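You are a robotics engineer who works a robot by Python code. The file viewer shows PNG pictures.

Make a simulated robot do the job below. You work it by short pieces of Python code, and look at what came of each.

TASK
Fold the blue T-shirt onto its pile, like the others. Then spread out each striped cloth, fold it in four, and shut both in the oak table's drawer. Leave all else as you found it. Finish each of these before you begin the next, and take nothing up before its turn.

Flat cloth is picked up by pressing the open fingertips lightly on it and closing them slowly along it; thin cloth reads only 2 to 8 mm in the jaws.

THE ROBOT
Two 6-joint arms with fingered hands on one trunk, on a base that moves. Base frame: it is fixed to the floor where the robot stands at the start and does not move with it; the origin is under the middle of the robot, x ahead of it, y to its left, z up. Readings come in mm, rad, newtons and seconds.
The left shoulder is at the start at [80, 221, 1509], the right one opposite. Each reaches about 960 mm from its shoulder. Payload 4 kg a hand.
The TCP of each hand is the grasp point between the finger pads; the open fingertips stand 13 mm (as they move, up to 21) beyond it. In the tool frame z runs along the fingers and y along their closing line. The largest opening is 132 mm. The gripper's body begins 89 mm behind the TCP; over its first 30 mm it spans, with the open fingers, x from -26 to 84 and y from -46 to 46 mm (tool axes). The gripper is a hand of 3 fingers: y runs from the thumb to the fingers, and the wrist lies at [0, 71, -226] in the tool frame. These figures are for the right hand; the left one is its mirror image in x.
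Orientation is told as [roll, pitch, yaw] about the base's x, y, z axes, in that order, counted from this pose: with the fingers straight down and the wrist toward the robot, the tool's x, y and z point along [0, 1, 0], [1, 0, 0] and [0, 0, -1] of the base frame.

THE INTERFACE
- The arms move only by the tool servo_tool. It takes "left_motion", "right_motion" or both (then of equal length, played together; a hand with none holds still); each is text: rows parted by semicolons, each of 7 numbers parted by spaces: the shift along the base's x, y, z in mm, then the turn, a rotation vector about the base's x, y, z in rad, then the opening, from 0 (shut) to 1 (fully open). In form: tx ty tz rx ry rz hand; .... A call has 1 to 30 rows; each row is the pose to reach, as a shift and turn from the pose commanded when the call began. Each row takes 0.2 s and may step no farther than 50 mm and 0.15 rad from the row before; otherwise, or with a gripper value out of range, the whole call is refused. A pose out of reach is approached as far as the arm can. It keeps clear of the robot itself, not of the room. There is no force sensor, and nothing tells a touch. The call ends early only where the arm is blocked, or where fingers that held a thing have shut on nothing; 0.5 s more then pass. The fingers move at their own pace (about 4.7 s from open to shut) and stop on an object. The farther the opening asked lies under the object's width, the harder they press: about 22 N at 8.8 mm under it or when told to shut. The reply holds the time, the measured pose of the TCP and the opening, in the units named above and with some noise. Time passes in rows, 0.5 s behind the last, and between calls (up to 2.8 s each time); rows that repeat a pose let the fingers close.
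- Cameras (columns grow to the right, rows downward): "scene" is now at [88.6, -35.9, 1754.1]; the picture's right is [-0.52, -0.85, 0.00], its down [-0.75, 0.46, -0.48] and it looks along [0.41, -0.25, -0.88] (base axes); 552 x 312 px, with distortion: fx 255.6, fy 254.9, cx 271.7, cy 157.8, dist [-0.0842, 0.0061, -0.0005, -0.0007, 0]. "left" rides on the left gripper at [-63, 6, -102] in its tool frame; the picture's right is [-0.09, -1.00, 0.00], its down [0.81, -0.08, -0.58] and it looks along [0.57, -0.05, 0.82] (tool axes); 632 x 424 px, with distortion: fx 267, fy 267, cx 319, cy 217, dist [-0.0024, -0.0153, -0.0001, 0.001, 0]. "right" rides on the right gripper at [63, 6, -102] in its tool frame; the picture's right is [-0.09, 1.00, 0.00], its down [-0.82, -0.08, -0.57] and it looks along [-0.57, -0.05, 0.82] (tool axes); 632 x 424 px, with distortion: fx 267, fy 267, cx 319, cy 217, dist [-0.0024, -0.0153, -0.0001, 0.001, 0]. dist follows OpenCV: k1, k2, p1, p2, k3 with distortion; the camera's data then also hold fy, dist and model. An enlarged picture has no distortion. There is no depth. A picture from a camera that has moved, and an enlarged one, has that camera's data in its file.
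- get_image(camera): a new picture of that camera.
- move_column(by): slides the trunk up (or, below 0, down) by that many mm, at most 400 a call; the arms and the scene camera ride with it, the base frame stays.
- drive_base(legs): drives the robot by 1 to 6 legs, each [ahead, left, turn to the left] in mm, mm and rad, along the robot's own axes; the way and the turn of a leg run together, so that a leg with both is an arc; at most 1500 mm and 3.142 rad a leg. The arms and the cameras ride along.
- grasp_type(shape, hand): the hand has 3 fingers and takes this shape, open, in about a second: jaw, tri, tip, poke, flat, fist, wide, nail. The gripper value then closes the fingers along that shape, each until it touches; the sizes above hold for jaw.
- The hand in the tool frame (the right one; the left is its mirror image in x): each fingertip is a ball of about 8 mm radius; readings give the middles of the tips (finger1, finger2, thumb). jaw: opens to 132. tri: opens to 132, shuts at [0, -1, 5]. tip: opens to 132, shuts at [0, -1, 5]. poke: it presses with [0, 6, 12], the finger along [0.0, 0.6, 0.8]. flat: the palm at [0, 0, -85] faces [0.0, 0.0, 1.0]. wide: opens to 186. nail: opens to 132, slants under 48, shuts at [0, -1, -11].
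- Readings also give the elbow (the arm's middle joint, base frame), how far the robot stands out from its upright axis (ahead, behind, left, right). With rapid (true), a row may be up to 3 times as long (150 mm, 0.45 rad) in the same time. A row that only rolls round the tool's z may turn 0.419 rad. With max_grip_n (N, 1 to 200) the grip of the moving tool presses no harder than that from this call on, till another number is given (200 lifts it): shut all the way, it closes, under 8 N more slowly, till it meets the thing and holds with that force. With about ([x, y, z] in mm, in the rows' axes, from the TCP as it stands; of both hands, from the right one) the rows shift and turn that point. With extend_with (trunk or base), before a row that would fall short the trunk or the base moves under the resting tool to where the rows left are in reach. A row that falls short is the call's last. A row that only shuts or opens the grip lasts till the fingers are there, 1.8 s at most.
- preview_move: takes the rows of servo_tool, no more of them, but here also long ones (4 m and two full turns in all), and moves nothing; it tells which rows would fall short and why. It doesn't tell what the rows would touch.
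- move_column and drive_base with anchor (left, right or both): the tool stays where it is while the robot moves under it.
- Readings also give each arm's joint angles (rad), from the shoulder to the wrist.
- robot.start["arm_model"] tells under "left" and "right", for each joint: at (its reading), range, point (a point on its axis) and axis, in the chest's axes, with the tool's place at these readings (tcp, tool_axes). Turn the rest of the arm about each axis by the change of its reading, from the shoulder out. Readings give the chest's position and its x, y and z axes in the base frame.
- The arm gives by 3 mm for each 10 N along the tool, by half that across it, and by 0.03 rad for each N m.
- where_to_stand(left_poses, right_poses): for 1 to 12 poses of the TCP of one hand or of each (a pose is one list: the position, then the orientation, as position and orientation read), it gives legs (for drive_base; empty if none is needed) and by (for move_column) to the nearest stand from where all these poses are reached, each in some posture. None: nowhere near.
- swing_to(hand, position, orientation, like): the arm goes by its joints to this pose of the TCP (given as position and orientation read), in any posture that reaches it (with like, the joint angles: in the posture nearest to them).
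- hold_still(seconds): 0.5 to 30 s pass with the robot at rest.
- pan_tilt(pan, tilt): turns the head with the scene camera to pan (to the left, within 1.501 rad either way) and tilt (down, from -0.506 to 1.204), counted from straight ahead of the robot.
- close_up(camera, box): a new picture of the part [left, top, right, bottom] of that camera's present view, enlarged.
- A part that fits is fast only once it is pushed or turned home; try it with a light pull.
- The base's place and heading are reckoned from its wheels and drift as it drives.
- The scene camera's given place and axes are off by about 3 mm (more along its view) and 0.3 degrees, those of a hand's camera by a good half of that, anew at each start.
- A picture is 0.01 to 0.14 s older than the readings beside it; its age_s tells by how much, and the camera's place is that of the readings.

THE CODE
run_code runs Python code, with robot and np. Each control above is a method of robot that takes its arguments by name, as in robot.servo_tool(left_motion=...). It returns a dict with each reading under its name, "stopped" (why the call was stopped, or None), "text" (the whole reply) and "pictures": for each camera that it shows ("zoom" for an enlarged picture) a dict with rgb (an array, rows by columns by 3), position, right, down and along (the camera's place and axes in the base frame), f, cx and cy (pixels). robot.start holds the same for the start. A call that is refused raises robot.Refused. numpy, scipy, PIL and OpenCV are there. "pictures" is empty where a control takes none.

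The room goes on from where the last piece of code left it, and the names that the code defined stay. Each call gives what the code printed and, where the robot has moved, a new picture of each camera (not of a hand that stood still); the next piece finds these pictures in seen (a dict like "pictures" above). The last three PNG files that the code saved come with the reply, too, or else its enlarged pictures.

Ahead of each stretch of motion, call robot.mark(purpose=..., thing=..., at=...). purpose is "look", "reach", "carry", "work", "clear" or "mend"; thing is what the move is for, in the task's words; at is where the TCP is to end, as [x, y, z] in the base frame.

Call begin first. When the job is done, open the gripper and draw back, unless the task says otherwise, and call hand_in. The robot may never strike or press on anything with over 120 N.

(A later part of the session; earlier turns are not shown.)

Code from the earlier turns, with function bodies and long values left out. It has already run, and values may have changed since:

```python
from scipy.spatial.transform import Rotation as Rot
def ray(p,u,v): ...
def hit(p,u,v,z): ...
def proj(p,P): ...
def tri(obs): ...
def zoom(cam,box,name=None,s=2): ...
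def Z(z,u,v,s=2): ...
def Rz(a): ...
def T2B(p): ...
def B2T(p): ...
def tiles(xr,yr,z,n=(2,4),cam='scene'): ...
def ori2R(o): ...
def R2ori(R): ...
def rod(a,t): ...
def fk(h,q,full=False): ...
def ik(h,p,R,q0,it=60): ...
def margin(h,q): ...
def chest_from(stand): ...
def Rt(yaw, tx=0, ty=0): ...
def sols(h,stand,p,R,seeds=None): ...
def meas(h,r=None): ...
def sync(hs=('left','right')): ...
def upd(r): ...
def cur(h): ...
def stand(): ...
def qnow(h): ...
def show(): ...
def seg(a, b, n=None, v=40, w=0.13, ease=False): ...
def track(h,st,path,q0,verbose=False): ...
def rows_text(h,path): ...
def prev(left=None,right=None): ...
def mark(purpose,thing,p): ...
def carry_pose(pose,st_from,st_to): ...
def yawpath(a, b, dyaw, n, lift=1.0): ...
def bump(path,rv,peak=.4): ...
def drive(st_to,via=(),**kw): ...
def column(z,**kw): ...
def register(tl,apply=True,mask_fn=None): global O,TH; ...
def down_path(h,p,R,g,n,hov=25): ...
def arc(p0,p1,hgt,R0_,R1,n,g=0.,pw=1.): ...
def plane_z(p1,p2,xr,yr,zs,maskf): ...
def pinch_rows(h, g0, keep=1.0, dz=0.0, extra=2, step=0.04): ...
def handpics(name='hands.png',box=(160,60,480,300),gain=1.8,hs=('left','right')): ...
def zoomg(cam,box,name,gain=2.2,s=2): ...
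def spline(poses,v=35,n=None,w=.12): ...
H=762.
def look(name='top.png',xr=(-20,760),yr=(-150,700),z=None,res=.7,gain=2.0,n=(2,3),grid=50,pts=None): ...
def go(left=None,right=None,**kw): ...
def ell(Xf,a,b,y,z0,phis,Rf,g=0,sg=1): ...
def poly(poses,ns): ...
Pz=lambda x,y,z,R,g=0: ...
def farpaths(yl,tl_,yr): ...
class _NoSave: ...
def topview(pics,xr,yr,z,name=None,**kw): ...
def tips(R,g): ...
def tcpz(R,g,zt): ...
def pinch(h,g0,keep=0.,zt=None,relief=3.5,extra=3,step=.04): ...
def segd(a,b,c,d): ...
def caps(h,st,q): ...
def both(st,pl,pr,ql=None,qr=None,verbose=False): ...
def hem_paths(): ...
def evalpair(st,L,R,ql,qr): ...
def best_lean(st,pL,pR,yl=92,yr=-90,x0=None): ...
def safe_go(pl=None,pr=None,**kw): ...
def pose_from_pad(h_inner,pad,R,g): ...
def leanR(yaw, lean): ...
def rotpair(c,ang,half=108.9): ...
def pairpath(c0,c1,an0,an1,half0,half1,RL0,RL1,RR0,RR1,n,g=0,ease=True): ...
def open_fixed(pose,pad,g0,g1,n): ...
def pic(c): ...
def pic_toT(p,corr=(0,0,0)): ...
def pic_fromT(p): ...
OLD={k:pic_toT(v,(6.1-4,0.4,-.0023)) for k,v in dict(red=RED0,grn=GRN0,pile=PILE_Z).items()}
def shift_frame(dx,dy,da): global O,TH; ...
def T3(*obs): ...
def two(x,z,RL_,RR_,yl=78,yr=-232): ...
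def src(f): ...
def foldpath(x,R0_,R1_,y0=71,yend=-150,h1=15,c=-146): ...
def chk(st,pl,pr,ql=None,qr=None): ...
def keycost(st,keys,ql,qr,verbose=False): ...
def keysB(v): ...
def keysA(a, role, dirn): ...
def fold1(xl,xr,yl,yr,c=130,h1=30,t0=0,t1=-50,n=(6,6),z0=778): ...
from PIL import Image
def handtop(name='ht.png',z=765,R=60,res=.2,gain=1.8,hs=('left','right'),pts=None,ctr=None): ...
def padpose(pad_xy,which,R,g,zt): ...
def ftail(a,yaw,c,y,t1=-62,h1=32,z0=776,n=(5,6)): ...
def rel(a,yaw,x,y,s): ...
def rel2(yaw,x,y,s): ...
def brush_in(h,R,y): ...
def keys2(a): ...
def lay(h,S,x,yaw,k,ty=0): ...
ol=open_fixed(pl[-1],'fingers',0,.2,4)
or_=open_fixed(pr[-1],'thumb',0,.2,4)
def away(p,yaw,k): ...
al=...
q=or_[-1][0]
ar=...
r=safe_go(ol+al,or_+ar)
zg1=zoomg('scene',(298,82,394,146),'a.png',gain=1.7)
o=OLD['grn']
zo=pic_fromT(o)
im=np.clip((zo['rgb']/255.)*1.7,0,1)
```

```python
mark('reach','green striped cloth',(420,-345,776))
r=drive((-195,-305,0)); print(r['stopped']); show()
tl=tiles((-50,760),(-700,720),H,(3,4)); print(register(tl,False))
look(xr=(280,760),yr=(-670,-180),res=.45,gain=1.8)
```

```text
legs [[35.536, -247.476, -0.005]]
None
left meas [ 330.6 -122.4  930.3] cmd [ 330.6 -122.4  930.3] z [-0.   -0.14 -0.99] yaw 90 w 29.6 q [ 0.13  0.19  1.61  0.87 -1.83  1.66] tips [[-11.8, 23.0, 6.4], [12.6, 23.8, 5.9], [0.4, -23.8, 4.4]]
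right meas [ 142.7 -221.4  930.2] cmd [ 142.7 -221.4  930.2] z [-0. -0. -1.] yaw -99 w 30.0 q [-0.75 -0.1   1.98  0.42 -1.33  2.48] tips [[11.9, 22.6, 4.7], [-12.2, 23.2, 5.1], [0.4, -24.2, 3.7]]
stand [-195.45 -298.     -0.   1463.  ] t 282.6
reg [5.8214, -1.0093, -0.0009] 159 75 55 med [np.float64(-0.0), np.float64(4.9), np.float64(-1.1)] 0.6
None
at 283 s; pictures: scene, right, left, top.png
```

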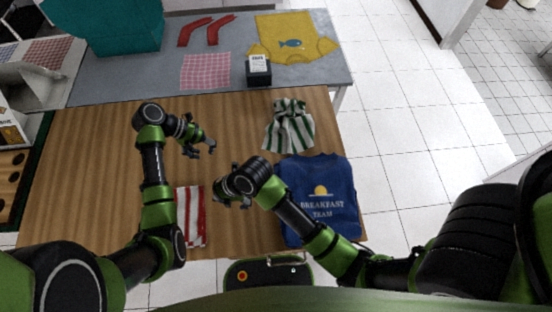

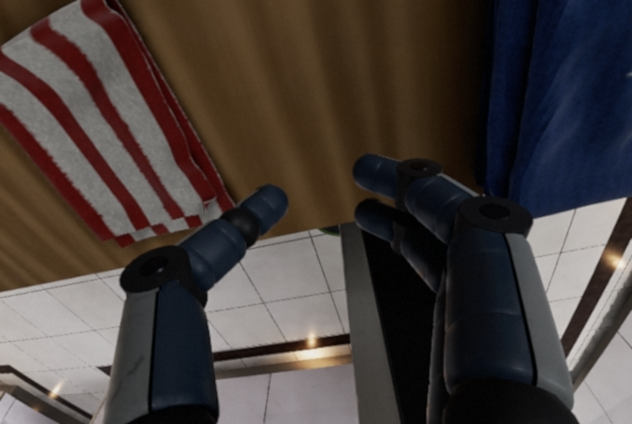

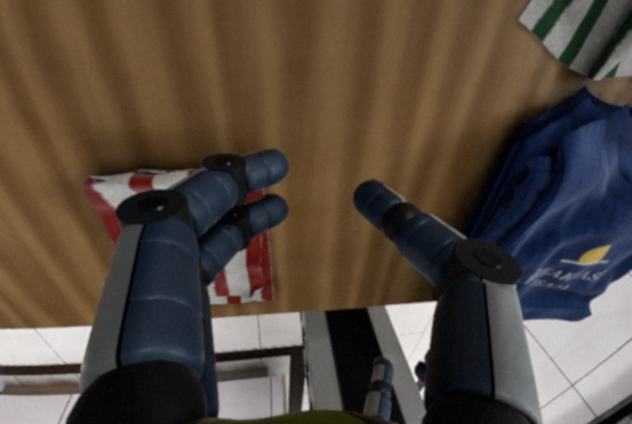

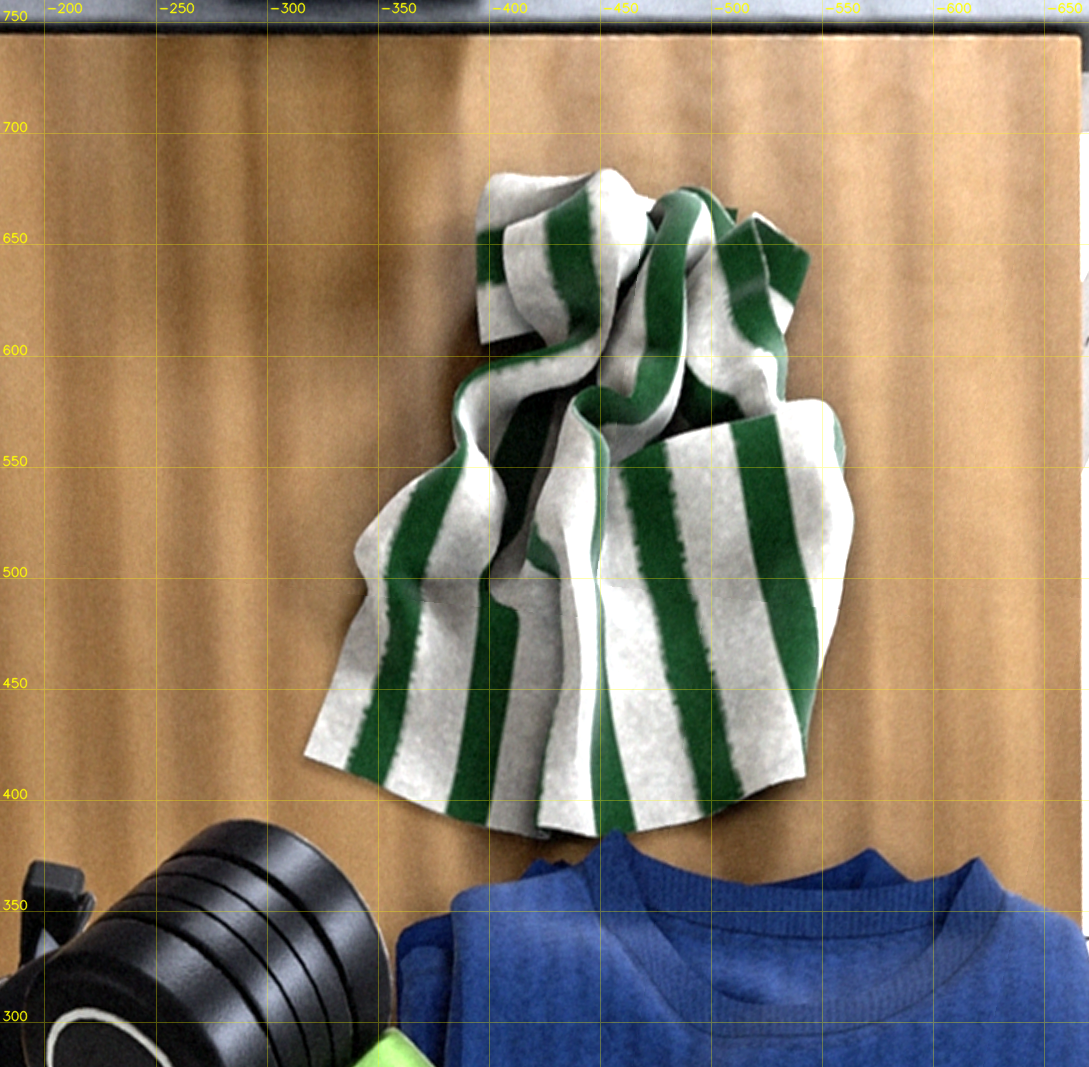

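```python
zg2=zoomg('scene',(240,94,344,164),'a.png',gain=1.7)
P={'NL corner':((267,543),(245,402)),'g1 hem L':((314,555),(275,426)),'g2 hem L':((415,580),(343,492)),'pleat top':((515,582),(410,527)),'g4 hem L':((570,588),(467,565)),'g5 hem L':((670,561),(572,583)),'g5 hem R':((707,542),(607,584)),'A':((762,520),(673,585)),'ridge g6 R':((657,236),(764,311)),'FL corner':((360,207),(557,183)),'FR corner':((643,120),(859,228))}
for k,(a,b) in P.items(): print(k,T3(Z(zg1,*a),Z(zo,*b)))
```

```text
NL corner (array([ 425.2, -318.6,  756.8]), array([0.6, 0.6]))
g1 hem L (array([ 416.5, -338.4,  758.8]), array([1.3, 1.3]))
g2 hem L (array([ 399.9, -382.5,  755.2]), array([0.2, 0.2]))
pleat top (array([ 387.3, -422.7,  768. ]), array([0.1, 0.1]))
g4 hem L (array([ 388.3, -451.5,  755.5]), array([0.4, 0.4]))
g5 hem L (array([ 397.2, -499.2,  758.3]), array([0.3, 0.3]))
g5 hem R (array([ 400.6, -515.1,  765. ]), array([0.8, 0.8]))
A (array([ 409.9, -542.4,  767.2]), array([0.5, 0.5]))
ridge g6 R (array([ 557.8, -524.8,  787.5]), array([0.2, 0.2]))
FL corner (array([ 610.3, -397.3,  760.4]), array([0.8, 0.8]))
FR corner (array([ 640.7, -543.7,  770.9]), array([0.8, 0.8]))
at 283 s; pictures: a.png
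```

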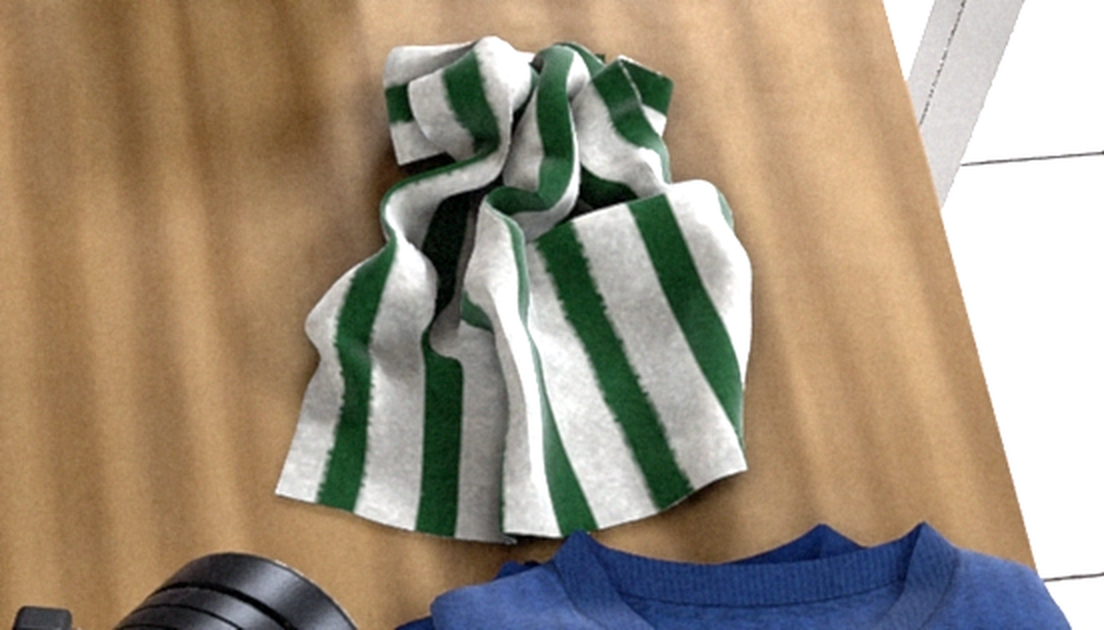

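```python
g0=.24; RL=Rt(69,0,0); RR=Rt(-76,0,0)
def level(R,g):
    # tiny lean about the hand's own x so that thumb and finger tips stand level
    ax=R[:,0]; best=None
    for a in np.radians(np.arange(-3,3.01,.1)):
        Rn=Rot.from_rotvec(ax*a).as_matrix()@R; t=tips(Rn,g)[:,2]; e=abs(t[:2].min()-t[2]-0.25)
        if best is None or e<best[0]: best=(e,Rn)
    return best[1]
RL=level(RL,g0); RR=level(RR,g0); print(tips(RL,g0).round(1),tips(RR,g0).round(1))
a,b=cur('left'),cur('right')
pl=spline([a,Pz(400,-250,915,RL,g0),Pz(426,-350,892,RL,g0)],n=10)
pr=spline([b,Pz(270,-400,915,RR,g0),Pz(413,-492,892,RR,g0)],n=10)
both(stand(),pl,pr,qnow('left'),qnow('right'))
s=stand(); both((s[0],s[1],s[2],s[3]-75),[Pz(426,-355,774,RL)],[Pz(413,-492,774,RR)],qnow('left'),qnow('right'))
r=safe_go(pl,pr)
if r:
    print(r['stopped']); column(stand()[3]-78); show()
    handtop(R=80,res=.27)
```

```text
[[ -2.6  26.6  -4.3]
 [ 19.8  18.   -4.3]
 [ -8.9 -23.1  -4.6]] [[ 17.4 -20.3  -4.3]
 [ -5.9 -26.1  -4.3]
 [ -6.   24.   -4.6]]
   left err 0.0 margin [1.51 1.39 0.7  2.03 0.2  1.36] |q6|min 1.47 dq 0.13 elbow z 1108 elbow |y| behind None
   right err 0.0 margin [1.26 1.04 0.58 2.16 0.15 0.7 ] |q6|min 1.42 dq 0.2 elbow z 1087 elbow |y| behind None
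   clear 6 at 9 of 10
   left err 0.0 margin [1.51 1.31 0.27 2.14 0.75 1.7 ] |q6|min 1.26 dq 0 elbow z 1172 elbow |y| behind None
   right err 0.0 margin [1.8  1.65 0.92 2.22 0.33 1.75] |q6|min 1.67 dq 0 elbow z 1078 elbow |y| behind None
   clear 1 at 0 of 1
None
left meas [ 426.9 -352.8  814.8] cmd [ 426.9 -352.8  814.8] z [ 0.    0.02 -1.  ] yaw 69 w 30.7 q [-0.35  0.68  0.79  0.68 -1.5   1.5 ] tips [[-11.8, 23.0, 6.4], [11.9, 24.1, 5.6], [0.5, -24.9, 4.2]]
right meas [ 413.7 -494.6  814.3] cmd [ 413.7 -494.6  814.3] z [ 0.   -0.02 -1.  ] yaw -76 w 31.4 q [ 0.06  0.47  1.14  0.66 -1.79  1.35] tips [[12.1, 24.1, 5.7], [-12.2, 23.2, 5.1], [-0.1, -25.0, 3.4]]
stand [-192.86 -304.19   -0.   1384.9 ] t 287.6
at 288 s; pictures: scene, right, left, ht.png
```

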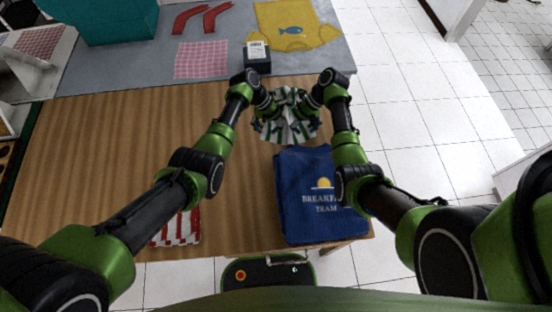

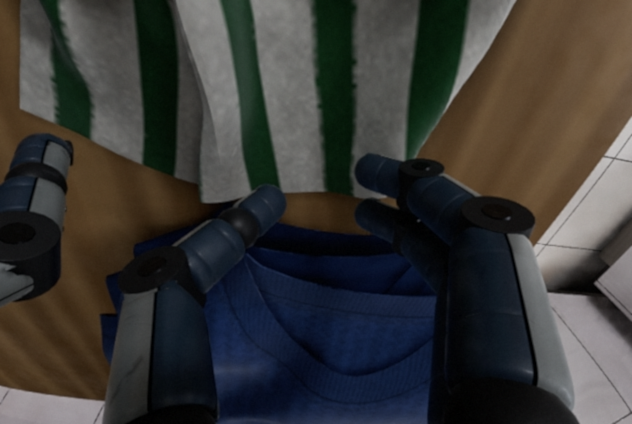

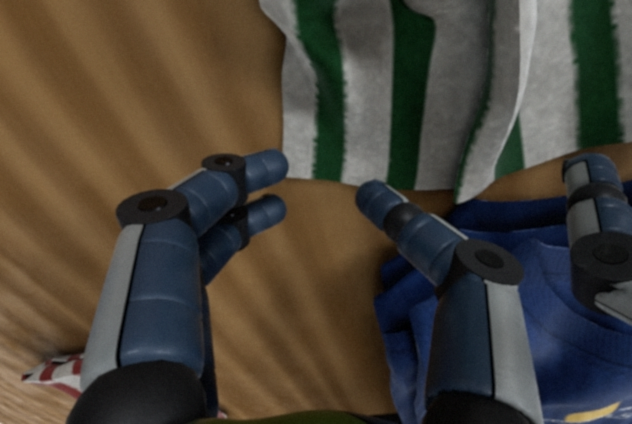

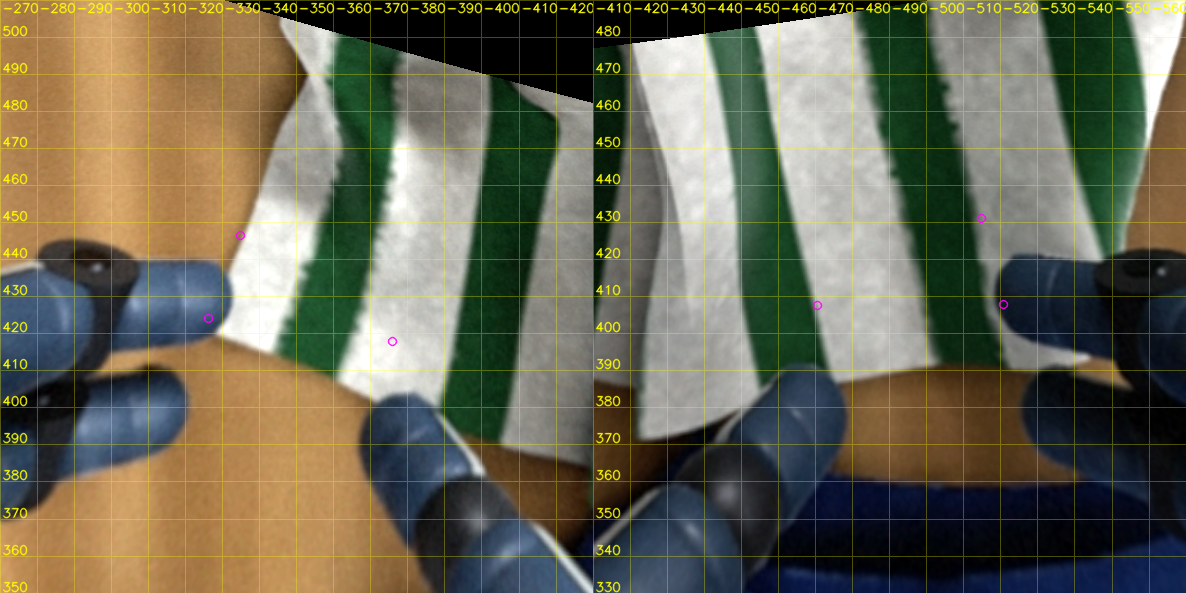

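```python
zl=tcpz(RL,g0,767.2); zr=tcpz(RR,g0,767.4)
pl=down_path('left',(426,-362.5,zl),RL,g0,5); pr=down_path('right',(412,-495,zr),RR,g0,5)
r=safe_go(pl,pr); print(r['stopped']); show()
PL=pinch('left',g0,keep=-1,relief=4); PR=pinch('right',g0,keep=-1,relief=4)
r=go(PL[:3],PR[:3],max_grip_n=16); print(r['stopped']); show()
handpics(box=(160,60,480,300),gain=2.2)
```

```text
None
left meas [ 427.  -363.5  774.8] cmd [ 426.  -362.5  771.8] z [ 0.01  0.01 -1.  ] yaw 69 w 31.4 q [-0.36  0.79  0.46  0.71 -1.31  1.36] tips [[-11.4, 23.4, 5.6], [11.9, 24.1, 5.6], [0.5, -24.9, 4.2]]
right meas [ 412.3 -495.3  775.1] cmd [ 412. -495.  772.] z [ 0.01 -0.02 -1.  ] yaw -76 w 32.6 q [ 0.06  0.48  1.    0.65 -1.69  1.27] tips [[12.1, 24.1, 5.7], [-11.8, 23.7, 4.7], [-0.1, -25.0, 3.4]]
stand [-195.47 -303.8    -0.   1385.2 ] t 289.1
None
left meas [ 429.5 -355.8  771.8] cmd [ 428.8 -355.1  771.7] z [ 0.01  0.01 -1.  ] yaw 69 w 15.5 q [-0.35  0.78  0.46  0.71 -1.32  1.35] tips [[-12.3, 9.3, 1.8], [12.1, 8.8, 2.0], [0.7, -8.1, -0.3]]
right meas [ 414.6 -502.6  772.3] cmd [ 413.9 -502.7  771.9] z [ 0.01 -0.01 -1.  ] yaw -76 w 14.4 q [ 0.07  0.49  0.99  0.65 -1.69  1.25] tips [[12.0, 8.6, 2.4], [-12.0, 8.5, 1.6], [0.7, -7.3, -0.4]]
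stand [-193.39 -304.18   -0.   1384.9 ] t 290.3
at 290 s; pictures: scene, right, left, hands.png
```

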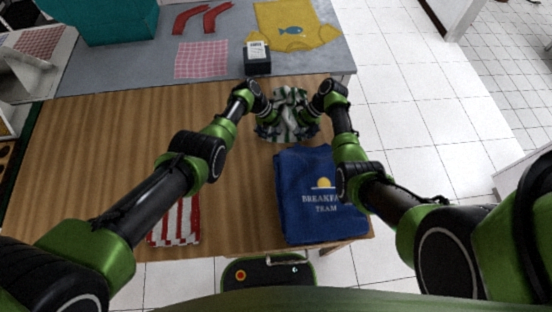

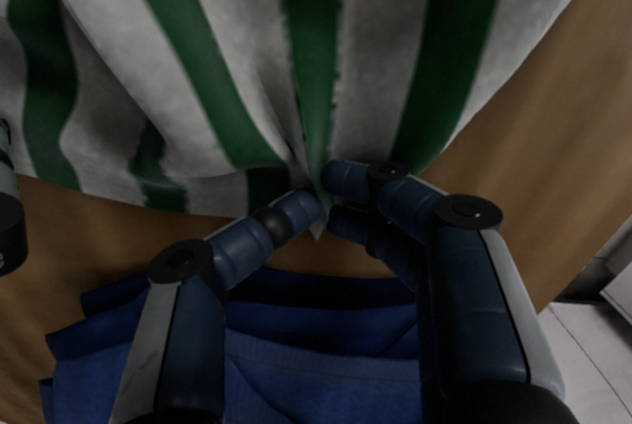

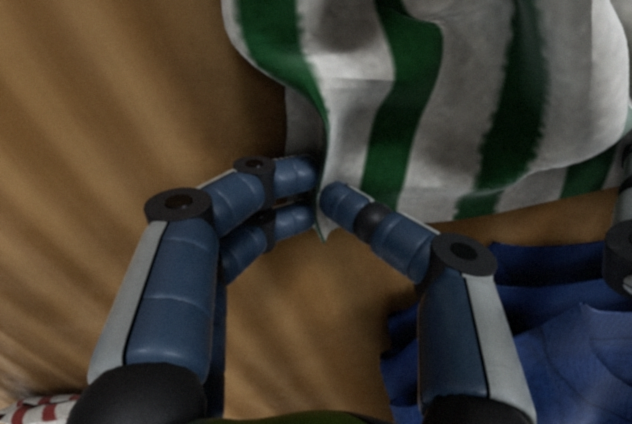

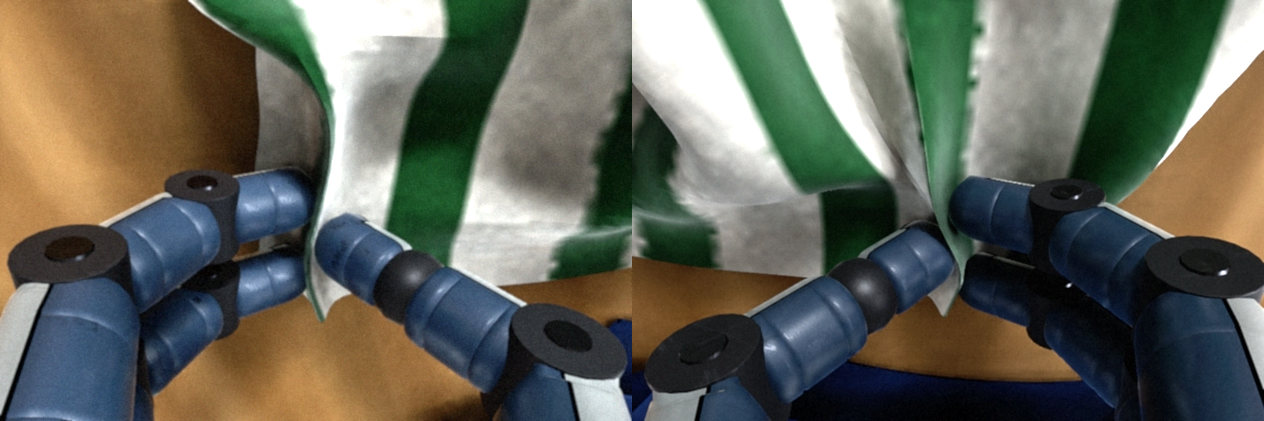

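```python
def finish(h,dz=3.8,gs=(.085,.05,.02,0,0,0)):
    p,R,_=cur(h); return [(p+np.array([0,0,dz*min(1,(i+1)/3)]),R,g) for i,g in enumerate(gs)]
r=go(finish('left'),finish('right'),max_grip_n=16); print(r['stopped']); show()
mark('work','green striped cloth',(440,-320,905))
a,b=cur('left'),cur('right')
pl=spline([a,Pz(436,-350,815,Rt(74)),Pz(440,-322,905,Rt(84))],n=6); pr=spline([b,Pz(424,-503,815,Rt(-78)),Pz(440,-482,905,Rt(-86))],n=6)
both(stand(),pl,pr,qnow('left'),qnow('right'))
r=safe_go(pl,pr); print(r['stopped']); show()
zg=zoomg('scene',(230,90,360,175),'a.png',gain=1.8)
handpics(box=(60,0,580,340),gain=2.2)
```

```text
None
left meas [ 427.3 -355.3  775.4] cmd [ 428.8 -355.1  775.5] z [ 0.01  0.01 -1.  ] yaw 69 w 6.7 q [-0.35  0.75  0.54  0.7  -1.35  1.38] tips [[-11.6, 8.6, 4.0], [11.8, 8.6, 4.3], [0.5, -7.7, 1.5]]
right meas [ 412.9 -503.2  775.8] cmd [ 413.9 -502.7  775.7] z [ 0.01 -0.02 -1.  ] yaw -76 w 5.2 q [ 0.07  0.48  1.01  0.65 -1.7   1.26] tips [[11.8, 7.2, 2.8], [-12.5, 7.4, 3.8], [0.2, -5.4, 1.4]]
stand [-192.86 -304.19   -0.   1384.9 ] t 293.6
   left err 0.0 margin [1.53 1.43 0.6  2.16 0.4  1.16] |q6|min 1.39 dq 0.14 elbow z 1098 elbow |y| behind None
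   right err 0.0 margin [1.78 1.64 1.   2.14 0.16 1.35] |q6|min 1.74 dq 0.08 elbow z 1075 elbow |y| behind None
   clear 14 at 0 of 6
None
left meas [ 437.5 -322.   905.2] cmd [ 440. -322.  905.] z [ 0. -0. -1.] yaw 84 w 6.7 q [-0.29  0.59  1.2   0.69 -1.62  1.85] tips [[-11.6, 8.6, 4.0], [12.2, 6.7, 3.5], [0.5, -7.7, 1.5]]
right meas [ 438.8 -481.7  905.4] cmd [ 440. -482.  905.] z [ 0.    0.01 -1.  ] yaw -86 w 5.2 q [ 0.05  0.52  1.33  0.73 -1.85  1.66] tips [[11.8, 7.2, 2.8], [-12.5, 7.4, 3.8], [-0.3, -5.4, 2.3]]
stand [-192.85 -303.65   -0.   1384.9 ] t 295.3
at 296 s; pictures: scene, right, left, a.png, hands.png
```

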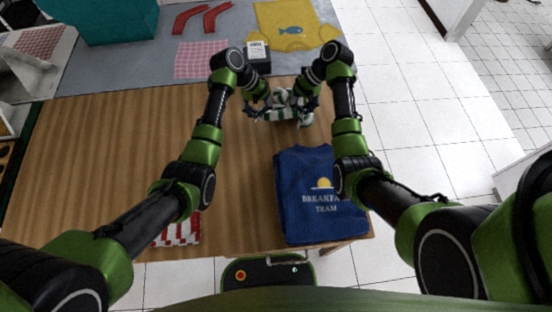

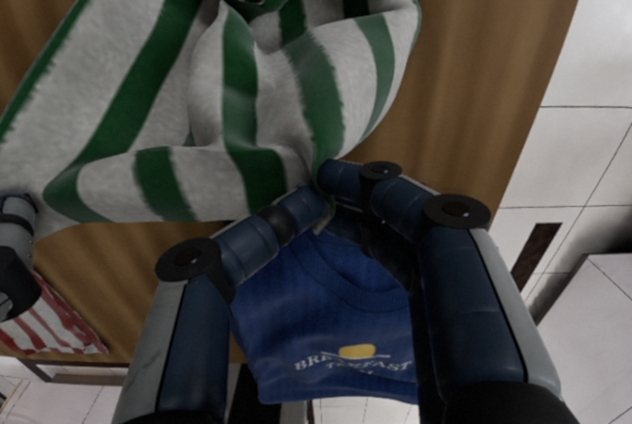

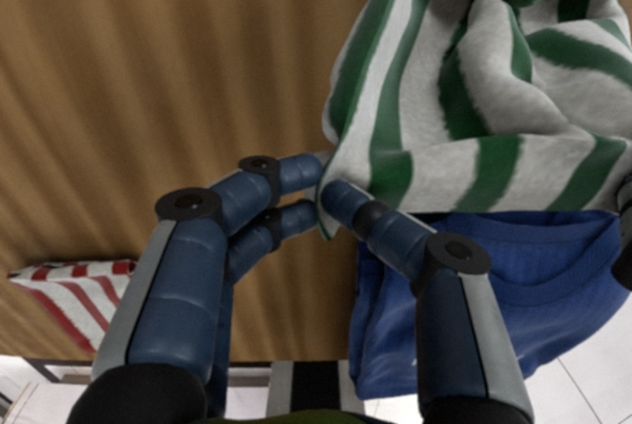

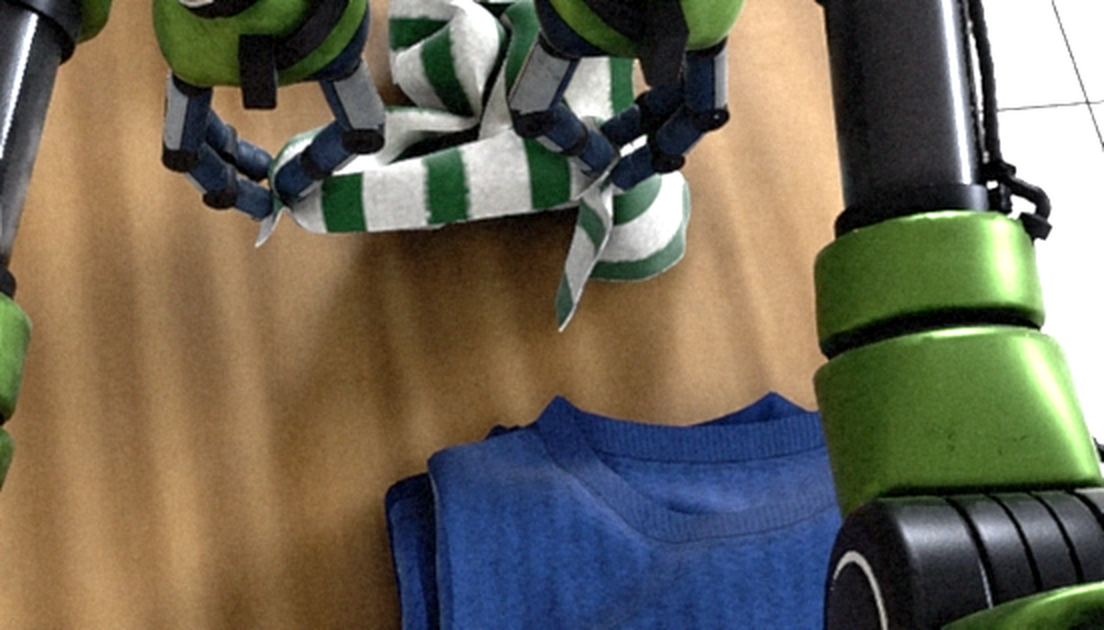

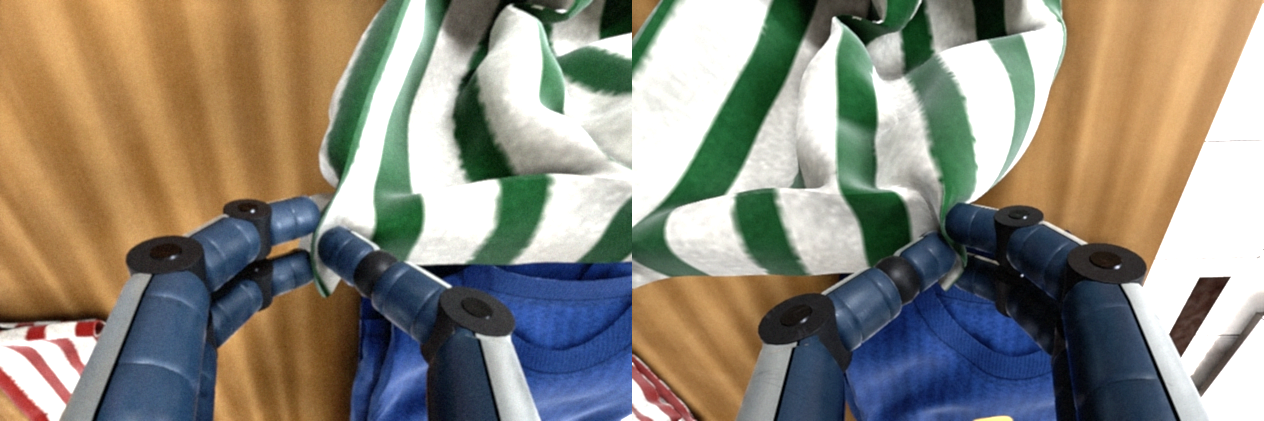

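```python
a,b=cur('left'),cur('right')
S=[(0,8,890),(2,24,876),(5,48,865),(9,76,857),(14,104,846),(19,130,828),(23,153,808),(26,172,790),(27,182,783)]
pr=[Pz(440+dx,-482+dy,z,Rt(-86)) for dx,dy,z in S]; pl=[Pz(440+dx*.5,-322+dy,max(z,790),Rt(86)) for dx,dy,z in S]
both(stand(),pl,pr,qnow('left'),qnow('right'))
r=safe_go(pl,pr); 
if r: print(r['stopped']); show()
look(xr=(280,760),yr=(-620,-60),res=.5,gain=1.8)
handpics(box=(100,0,632,340),gain=2.2,hs=('right',))
```

```text
left err 0.0 margin [1.59 1.58 0.84 2.17 0.41 1.16] |q6|min 1.53 dq 0.09 elbow z 1084 elbow |y| behind None
   right err 0.0 margin [1.61 1.37 0.43 2.12 0.2  1.35] |q6|min 1.22 dq 0.19 elbow z 1079 elbow |y| behind None
   clear 20 at 0 of 9
None
left meas [ 451.6 -139.5  790.1] cmd [ 453.5 -140.   790. ] z [ 0.   -0.01 -1.  ] yaw 86 w 6.7 q [ 0.03  0.56  0.92  0.7  -1.55  1.43] tips [[-11.6, 8.6, 4.0], [12.2, 6.7, 3.5], [0.5, -7.7, 1.5]]
right meas [ 467.3 -297.7  783.4] cmd [ 467. -300.  783.] z [ 0.  0. -1.] yaw -86 w 4.8 q [-0.26  0.77  0.52  0.73 -1.23  1.53] tips [[11.8, 7.2, 2.8], [-12.5, 7.4, 3.8], [-0.3, -5.4, 2.3]]
stand [-192.55 -302.46   -0.   1384.9 ] t 298.5
at 299 s; pictures: scene, right, left, top.png, hands.png
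```

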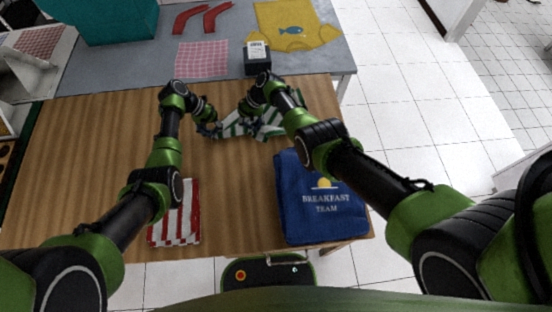

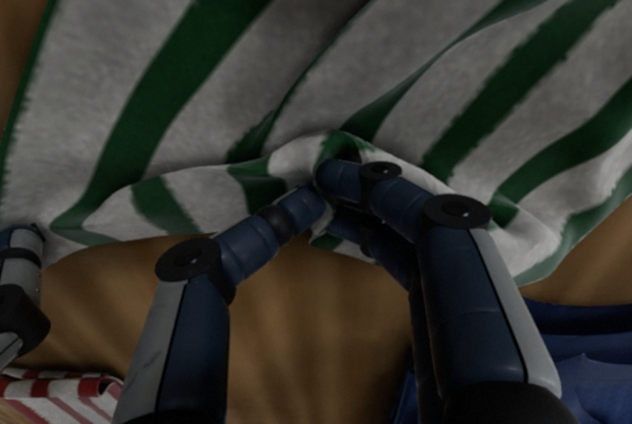

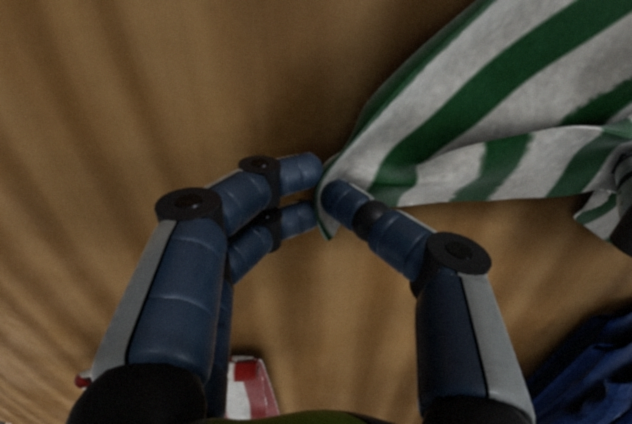

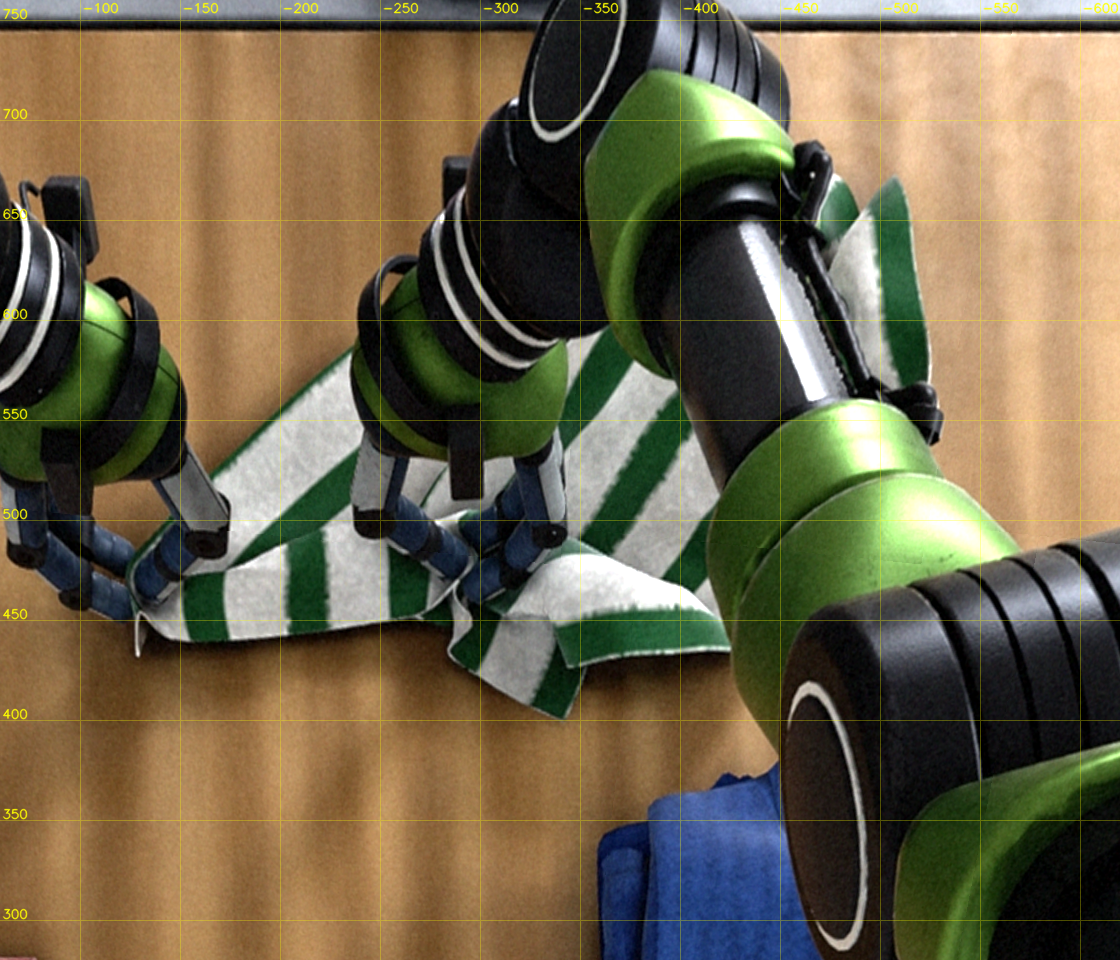

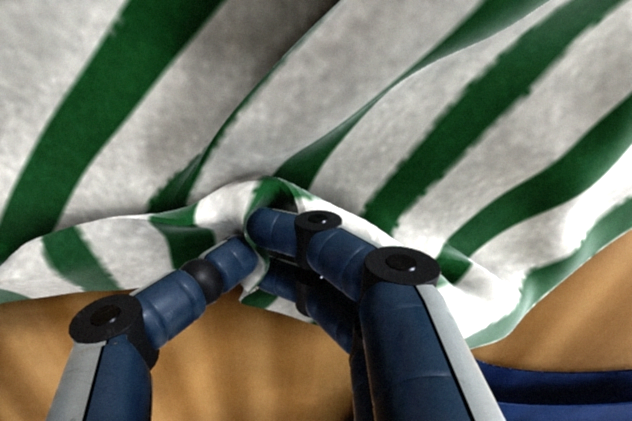

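```python
g0=.22; RR=level(Rt(-116),g0)
b=cur('right')
mark('reach','green striped cloth',(425,-335,775))
pr=[Pz(467,-300,784,Rt(-86),.06),Pz(467,-301,787,Rt(-86),.12),Pz(465,-304,798,Rt(-89),.17),Pz(458,-312,814,Rt(-96),.21),Pz(446,-322,824,Rt(-103),g0),Pz(434,-330,824,Rt(-110),g0),Pz(426,-335,816,RR,g0)]
both(stand(),[cur('left')]*len(pr),pr,qnow('left'),qnow('right'))
r=safe_go(None,pr); 
if r: print(r['stopped']); show()
handtop(R=80,res=.2,hs=('right',),gain=2.2)
look(xr=(330,600),yr=(-480,-100),res=.4,gain=1.8)
```

```text
left err 0.0 margin [1.84 1.58 0.84 2.17 0.47 1.57] |q6|min 1.54 dq 0.0 elbow z 1092 elbow |y| behind None
   right err 0.0 margin [1.61 1.38 0.45 2.12 0.71 0.81] |q6|min 1.22 dq 0.22 elbow z 1057 elbow |y| behind None
   clear 22 at 0 of 7
None
left meas [ 451.7 -139.   790. ] cmd [ 453.5 -140.   790. ] z [ 0. -0. -1.] yaw 86 w 6.7 q [ 0.03  0.56  0.91  0.7  -1.55  1.43] tips [[-11.6, 8.6, 4.0], [12.2, 6.7, 3.5], [0.5, -7.7, 1.5]]
right meas [ 425.4 -335.7  815.5] cmd [ 426. -335.  816.] z [-0.   -0.02 -1.  ] yaw -116 w 28.9 q [-0.25  0.4   1.25  0.53 -1.21  2.19] tips [[11.1, 22.5, 5.7], [-12.3, 22.9, 5.1], [0.0, -24.1, 3.8]]
stand [-192.86 -302.79   -0.   1384.9 ] t 301.5
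at 301 s; pictures: scene, right, ht.png, top.png
```

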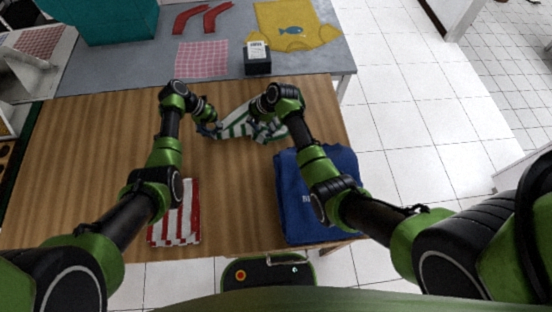

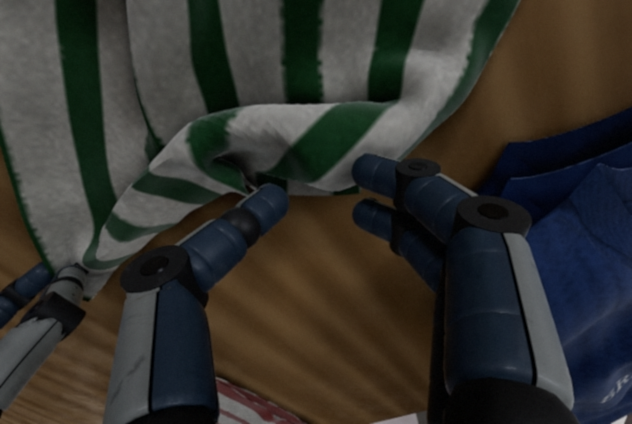

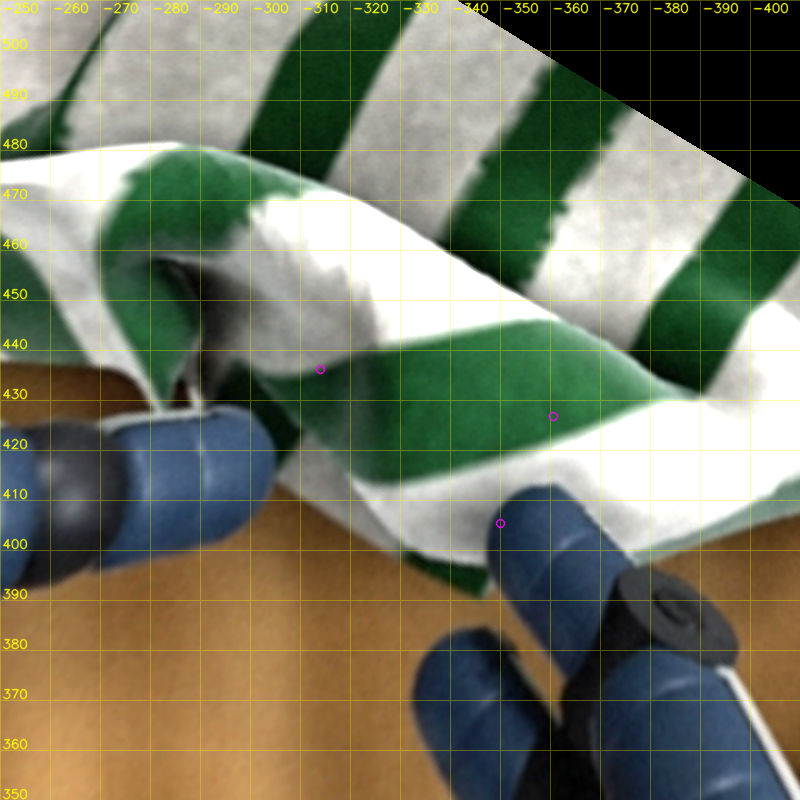

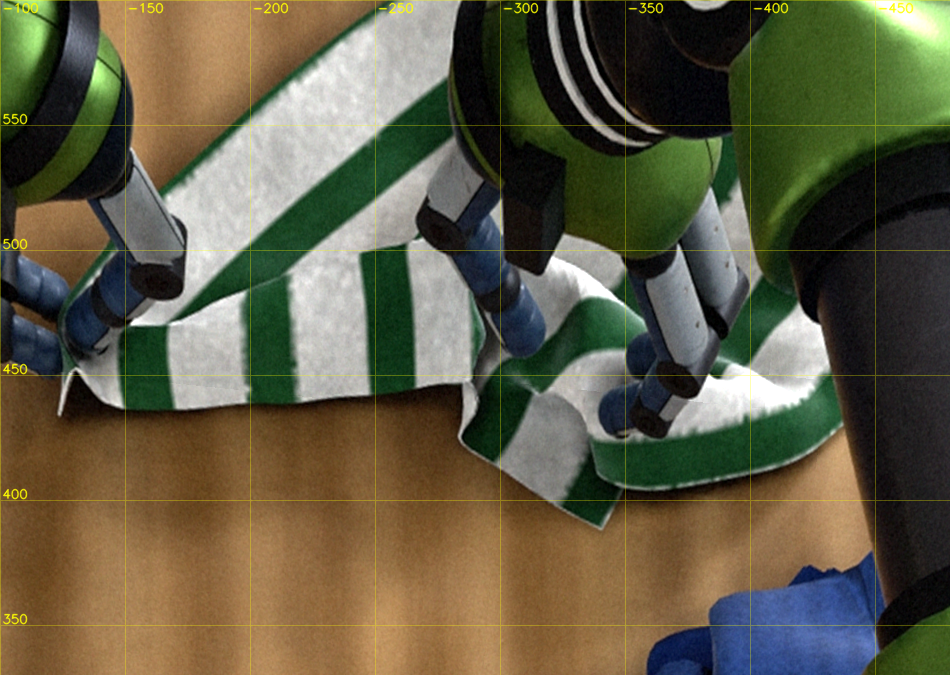

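```python
zr_=zoomg('right',(220,90,420,224),'a.png',gain=2.6)
zs_=zoomg('scene',(235,112,295,146),'b.png',gain=1.9)
zl_=zoomg('left',(432,120,632,320),'c.png',gain=2.4)
```

```text
at 301 s; pictures: a.png, b.png, c.png
```

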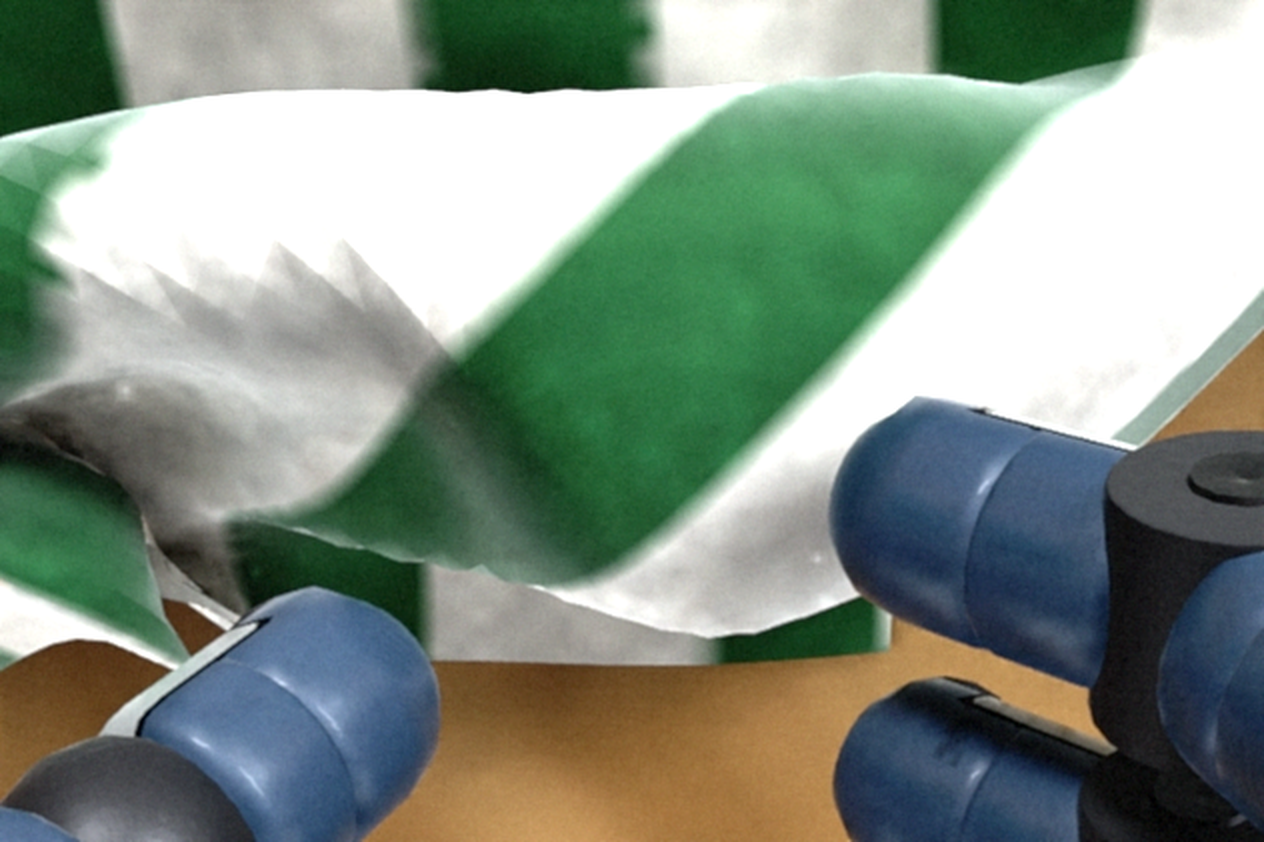

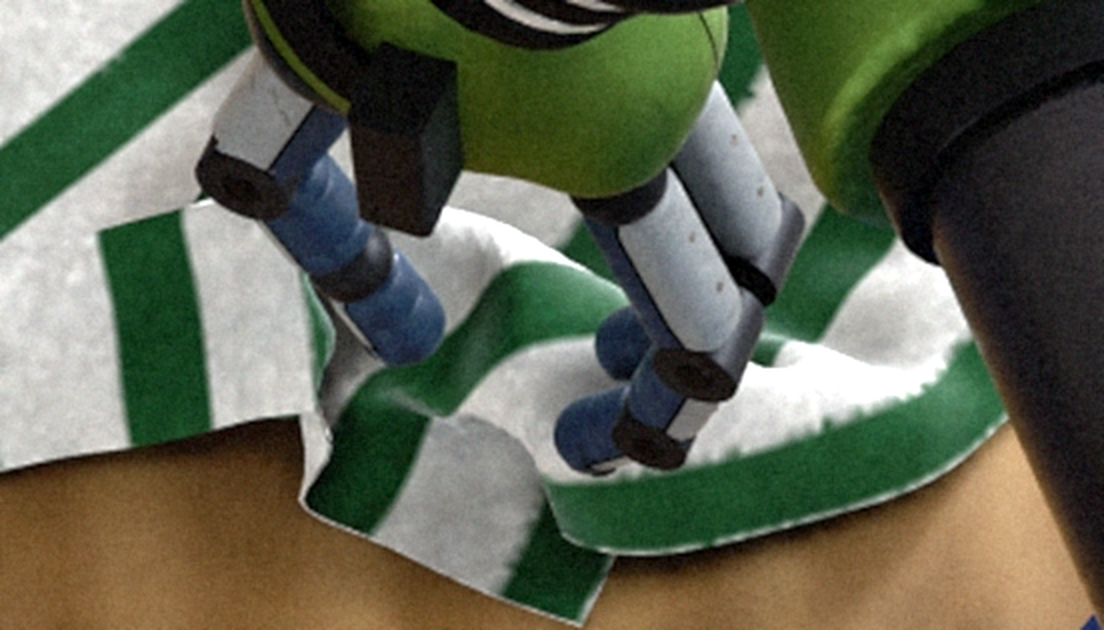

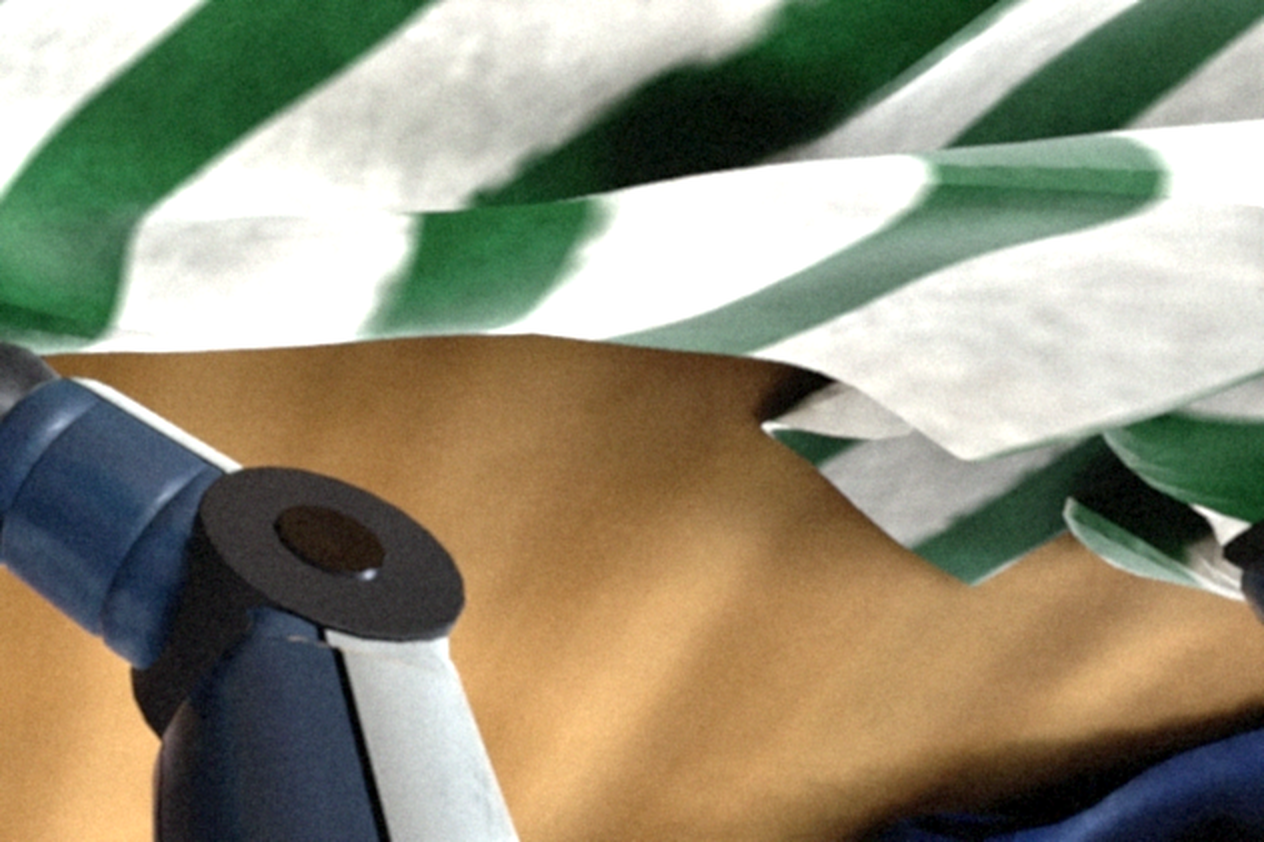

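```python
C=np.array([390.5,-347.]); u=np.array([.84,-.54]); v=np.array([.54,.84])
Rd=level(Rt(-111),g0); t=tips(Rd,g0); ff=t[np.argmax(t[:2,0])]
tgt=C+11*u+8*v-ff[:2]; zt=tcpz(Rd,g0,768.3)
print(tgt,[( (tgt+k[:2]-C)@u,(tgt+k[:2]-C)@v) for k in t])
d=np.array([-26,33.])
def P2(xy,z,R,g): return Pz(xy[0],xy[1],z,R,g)
pr=[P2(tgt-6*u+[4,-4],810,Rd,g0),P2(tgt-12*u,794,Rd,g0),P2(tgt-7*u,782,Rd,g0),P2(tgt,778,Rd,g0),P2(tgt,zt,Rd,g0)]+[P2(tgt+d*k,zt,Rd,g0) for k in(.1,.3,.55,.8,1)]+[P2(tgt+d,zt+9,Rd,g0),P2(tgt+d+8*u,zt+24,Rt(-116),g0)]
both(stand(),[cur('left')]*len(pr),pr,qnow('left'),qnow('right'))
mark('work','green striped cloth',pr[-3][0])
r=safe_go(None,pr); 
if r: print(r['stopped']); show()
handtop(R=80,res=.2,hs=('right',),gain=2.2)
look(xr=(300,570),yr=(-460,-80),res=.4,gain=1.8)
```

```text
[ 400.96 -320.81] [(np.float64(10.969199999999985), np.float64(7.9776000000000264)), (np.float64(-12.496230024290716), np.float64(3.1030955354295013)), (np.float64(-10.115366045411077), np.float64(50.55932510452671))]
   left err 0.0 margin [1.84 1.58 0.84 2.17 0.47 1.57] |q6|min 1.54 dq 0.0 elbow z 1093 elbow |y| behind None
   right err 0.0 margin [1.51 1.47 1.12 2.28 0.75 0.73] |q6|min 1.13 dq 0.09 elbow z 1041 elbow |y| behind None
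   clear 33 at 11 of 12
None
left meas [ 451.5 -139.   790.1] cmd [ 453.5 -140.   790. ] z [ 0. -0. -1.] yaw 86 w 6.7 q [ 0.03  0.56  0.91  0.7  -1.55  1.43] tips [[-11.6, 8.6, 4.0], [12.2, 6.7, 3.5], [0.5, -7.7, 1.5]]
right meas [ 380.7 -292.7  796.4] cmd [ 381.7 -292.1  796.9] z [ 0.  0. -1.] yaw -116 w 27.8 q [-0.35  0.31  1.32  0.51 -1.15  2.27] tips [[11.1, 22.5, 5.7], [-12.3, 22.9, 5.1], [-0.1, -24.7, 5.5]]
stand [-193.27 -302.84   -0.   1384.9 ] t 304.4
at 304 s; pictures: scene, right, ht.png, top.png
```

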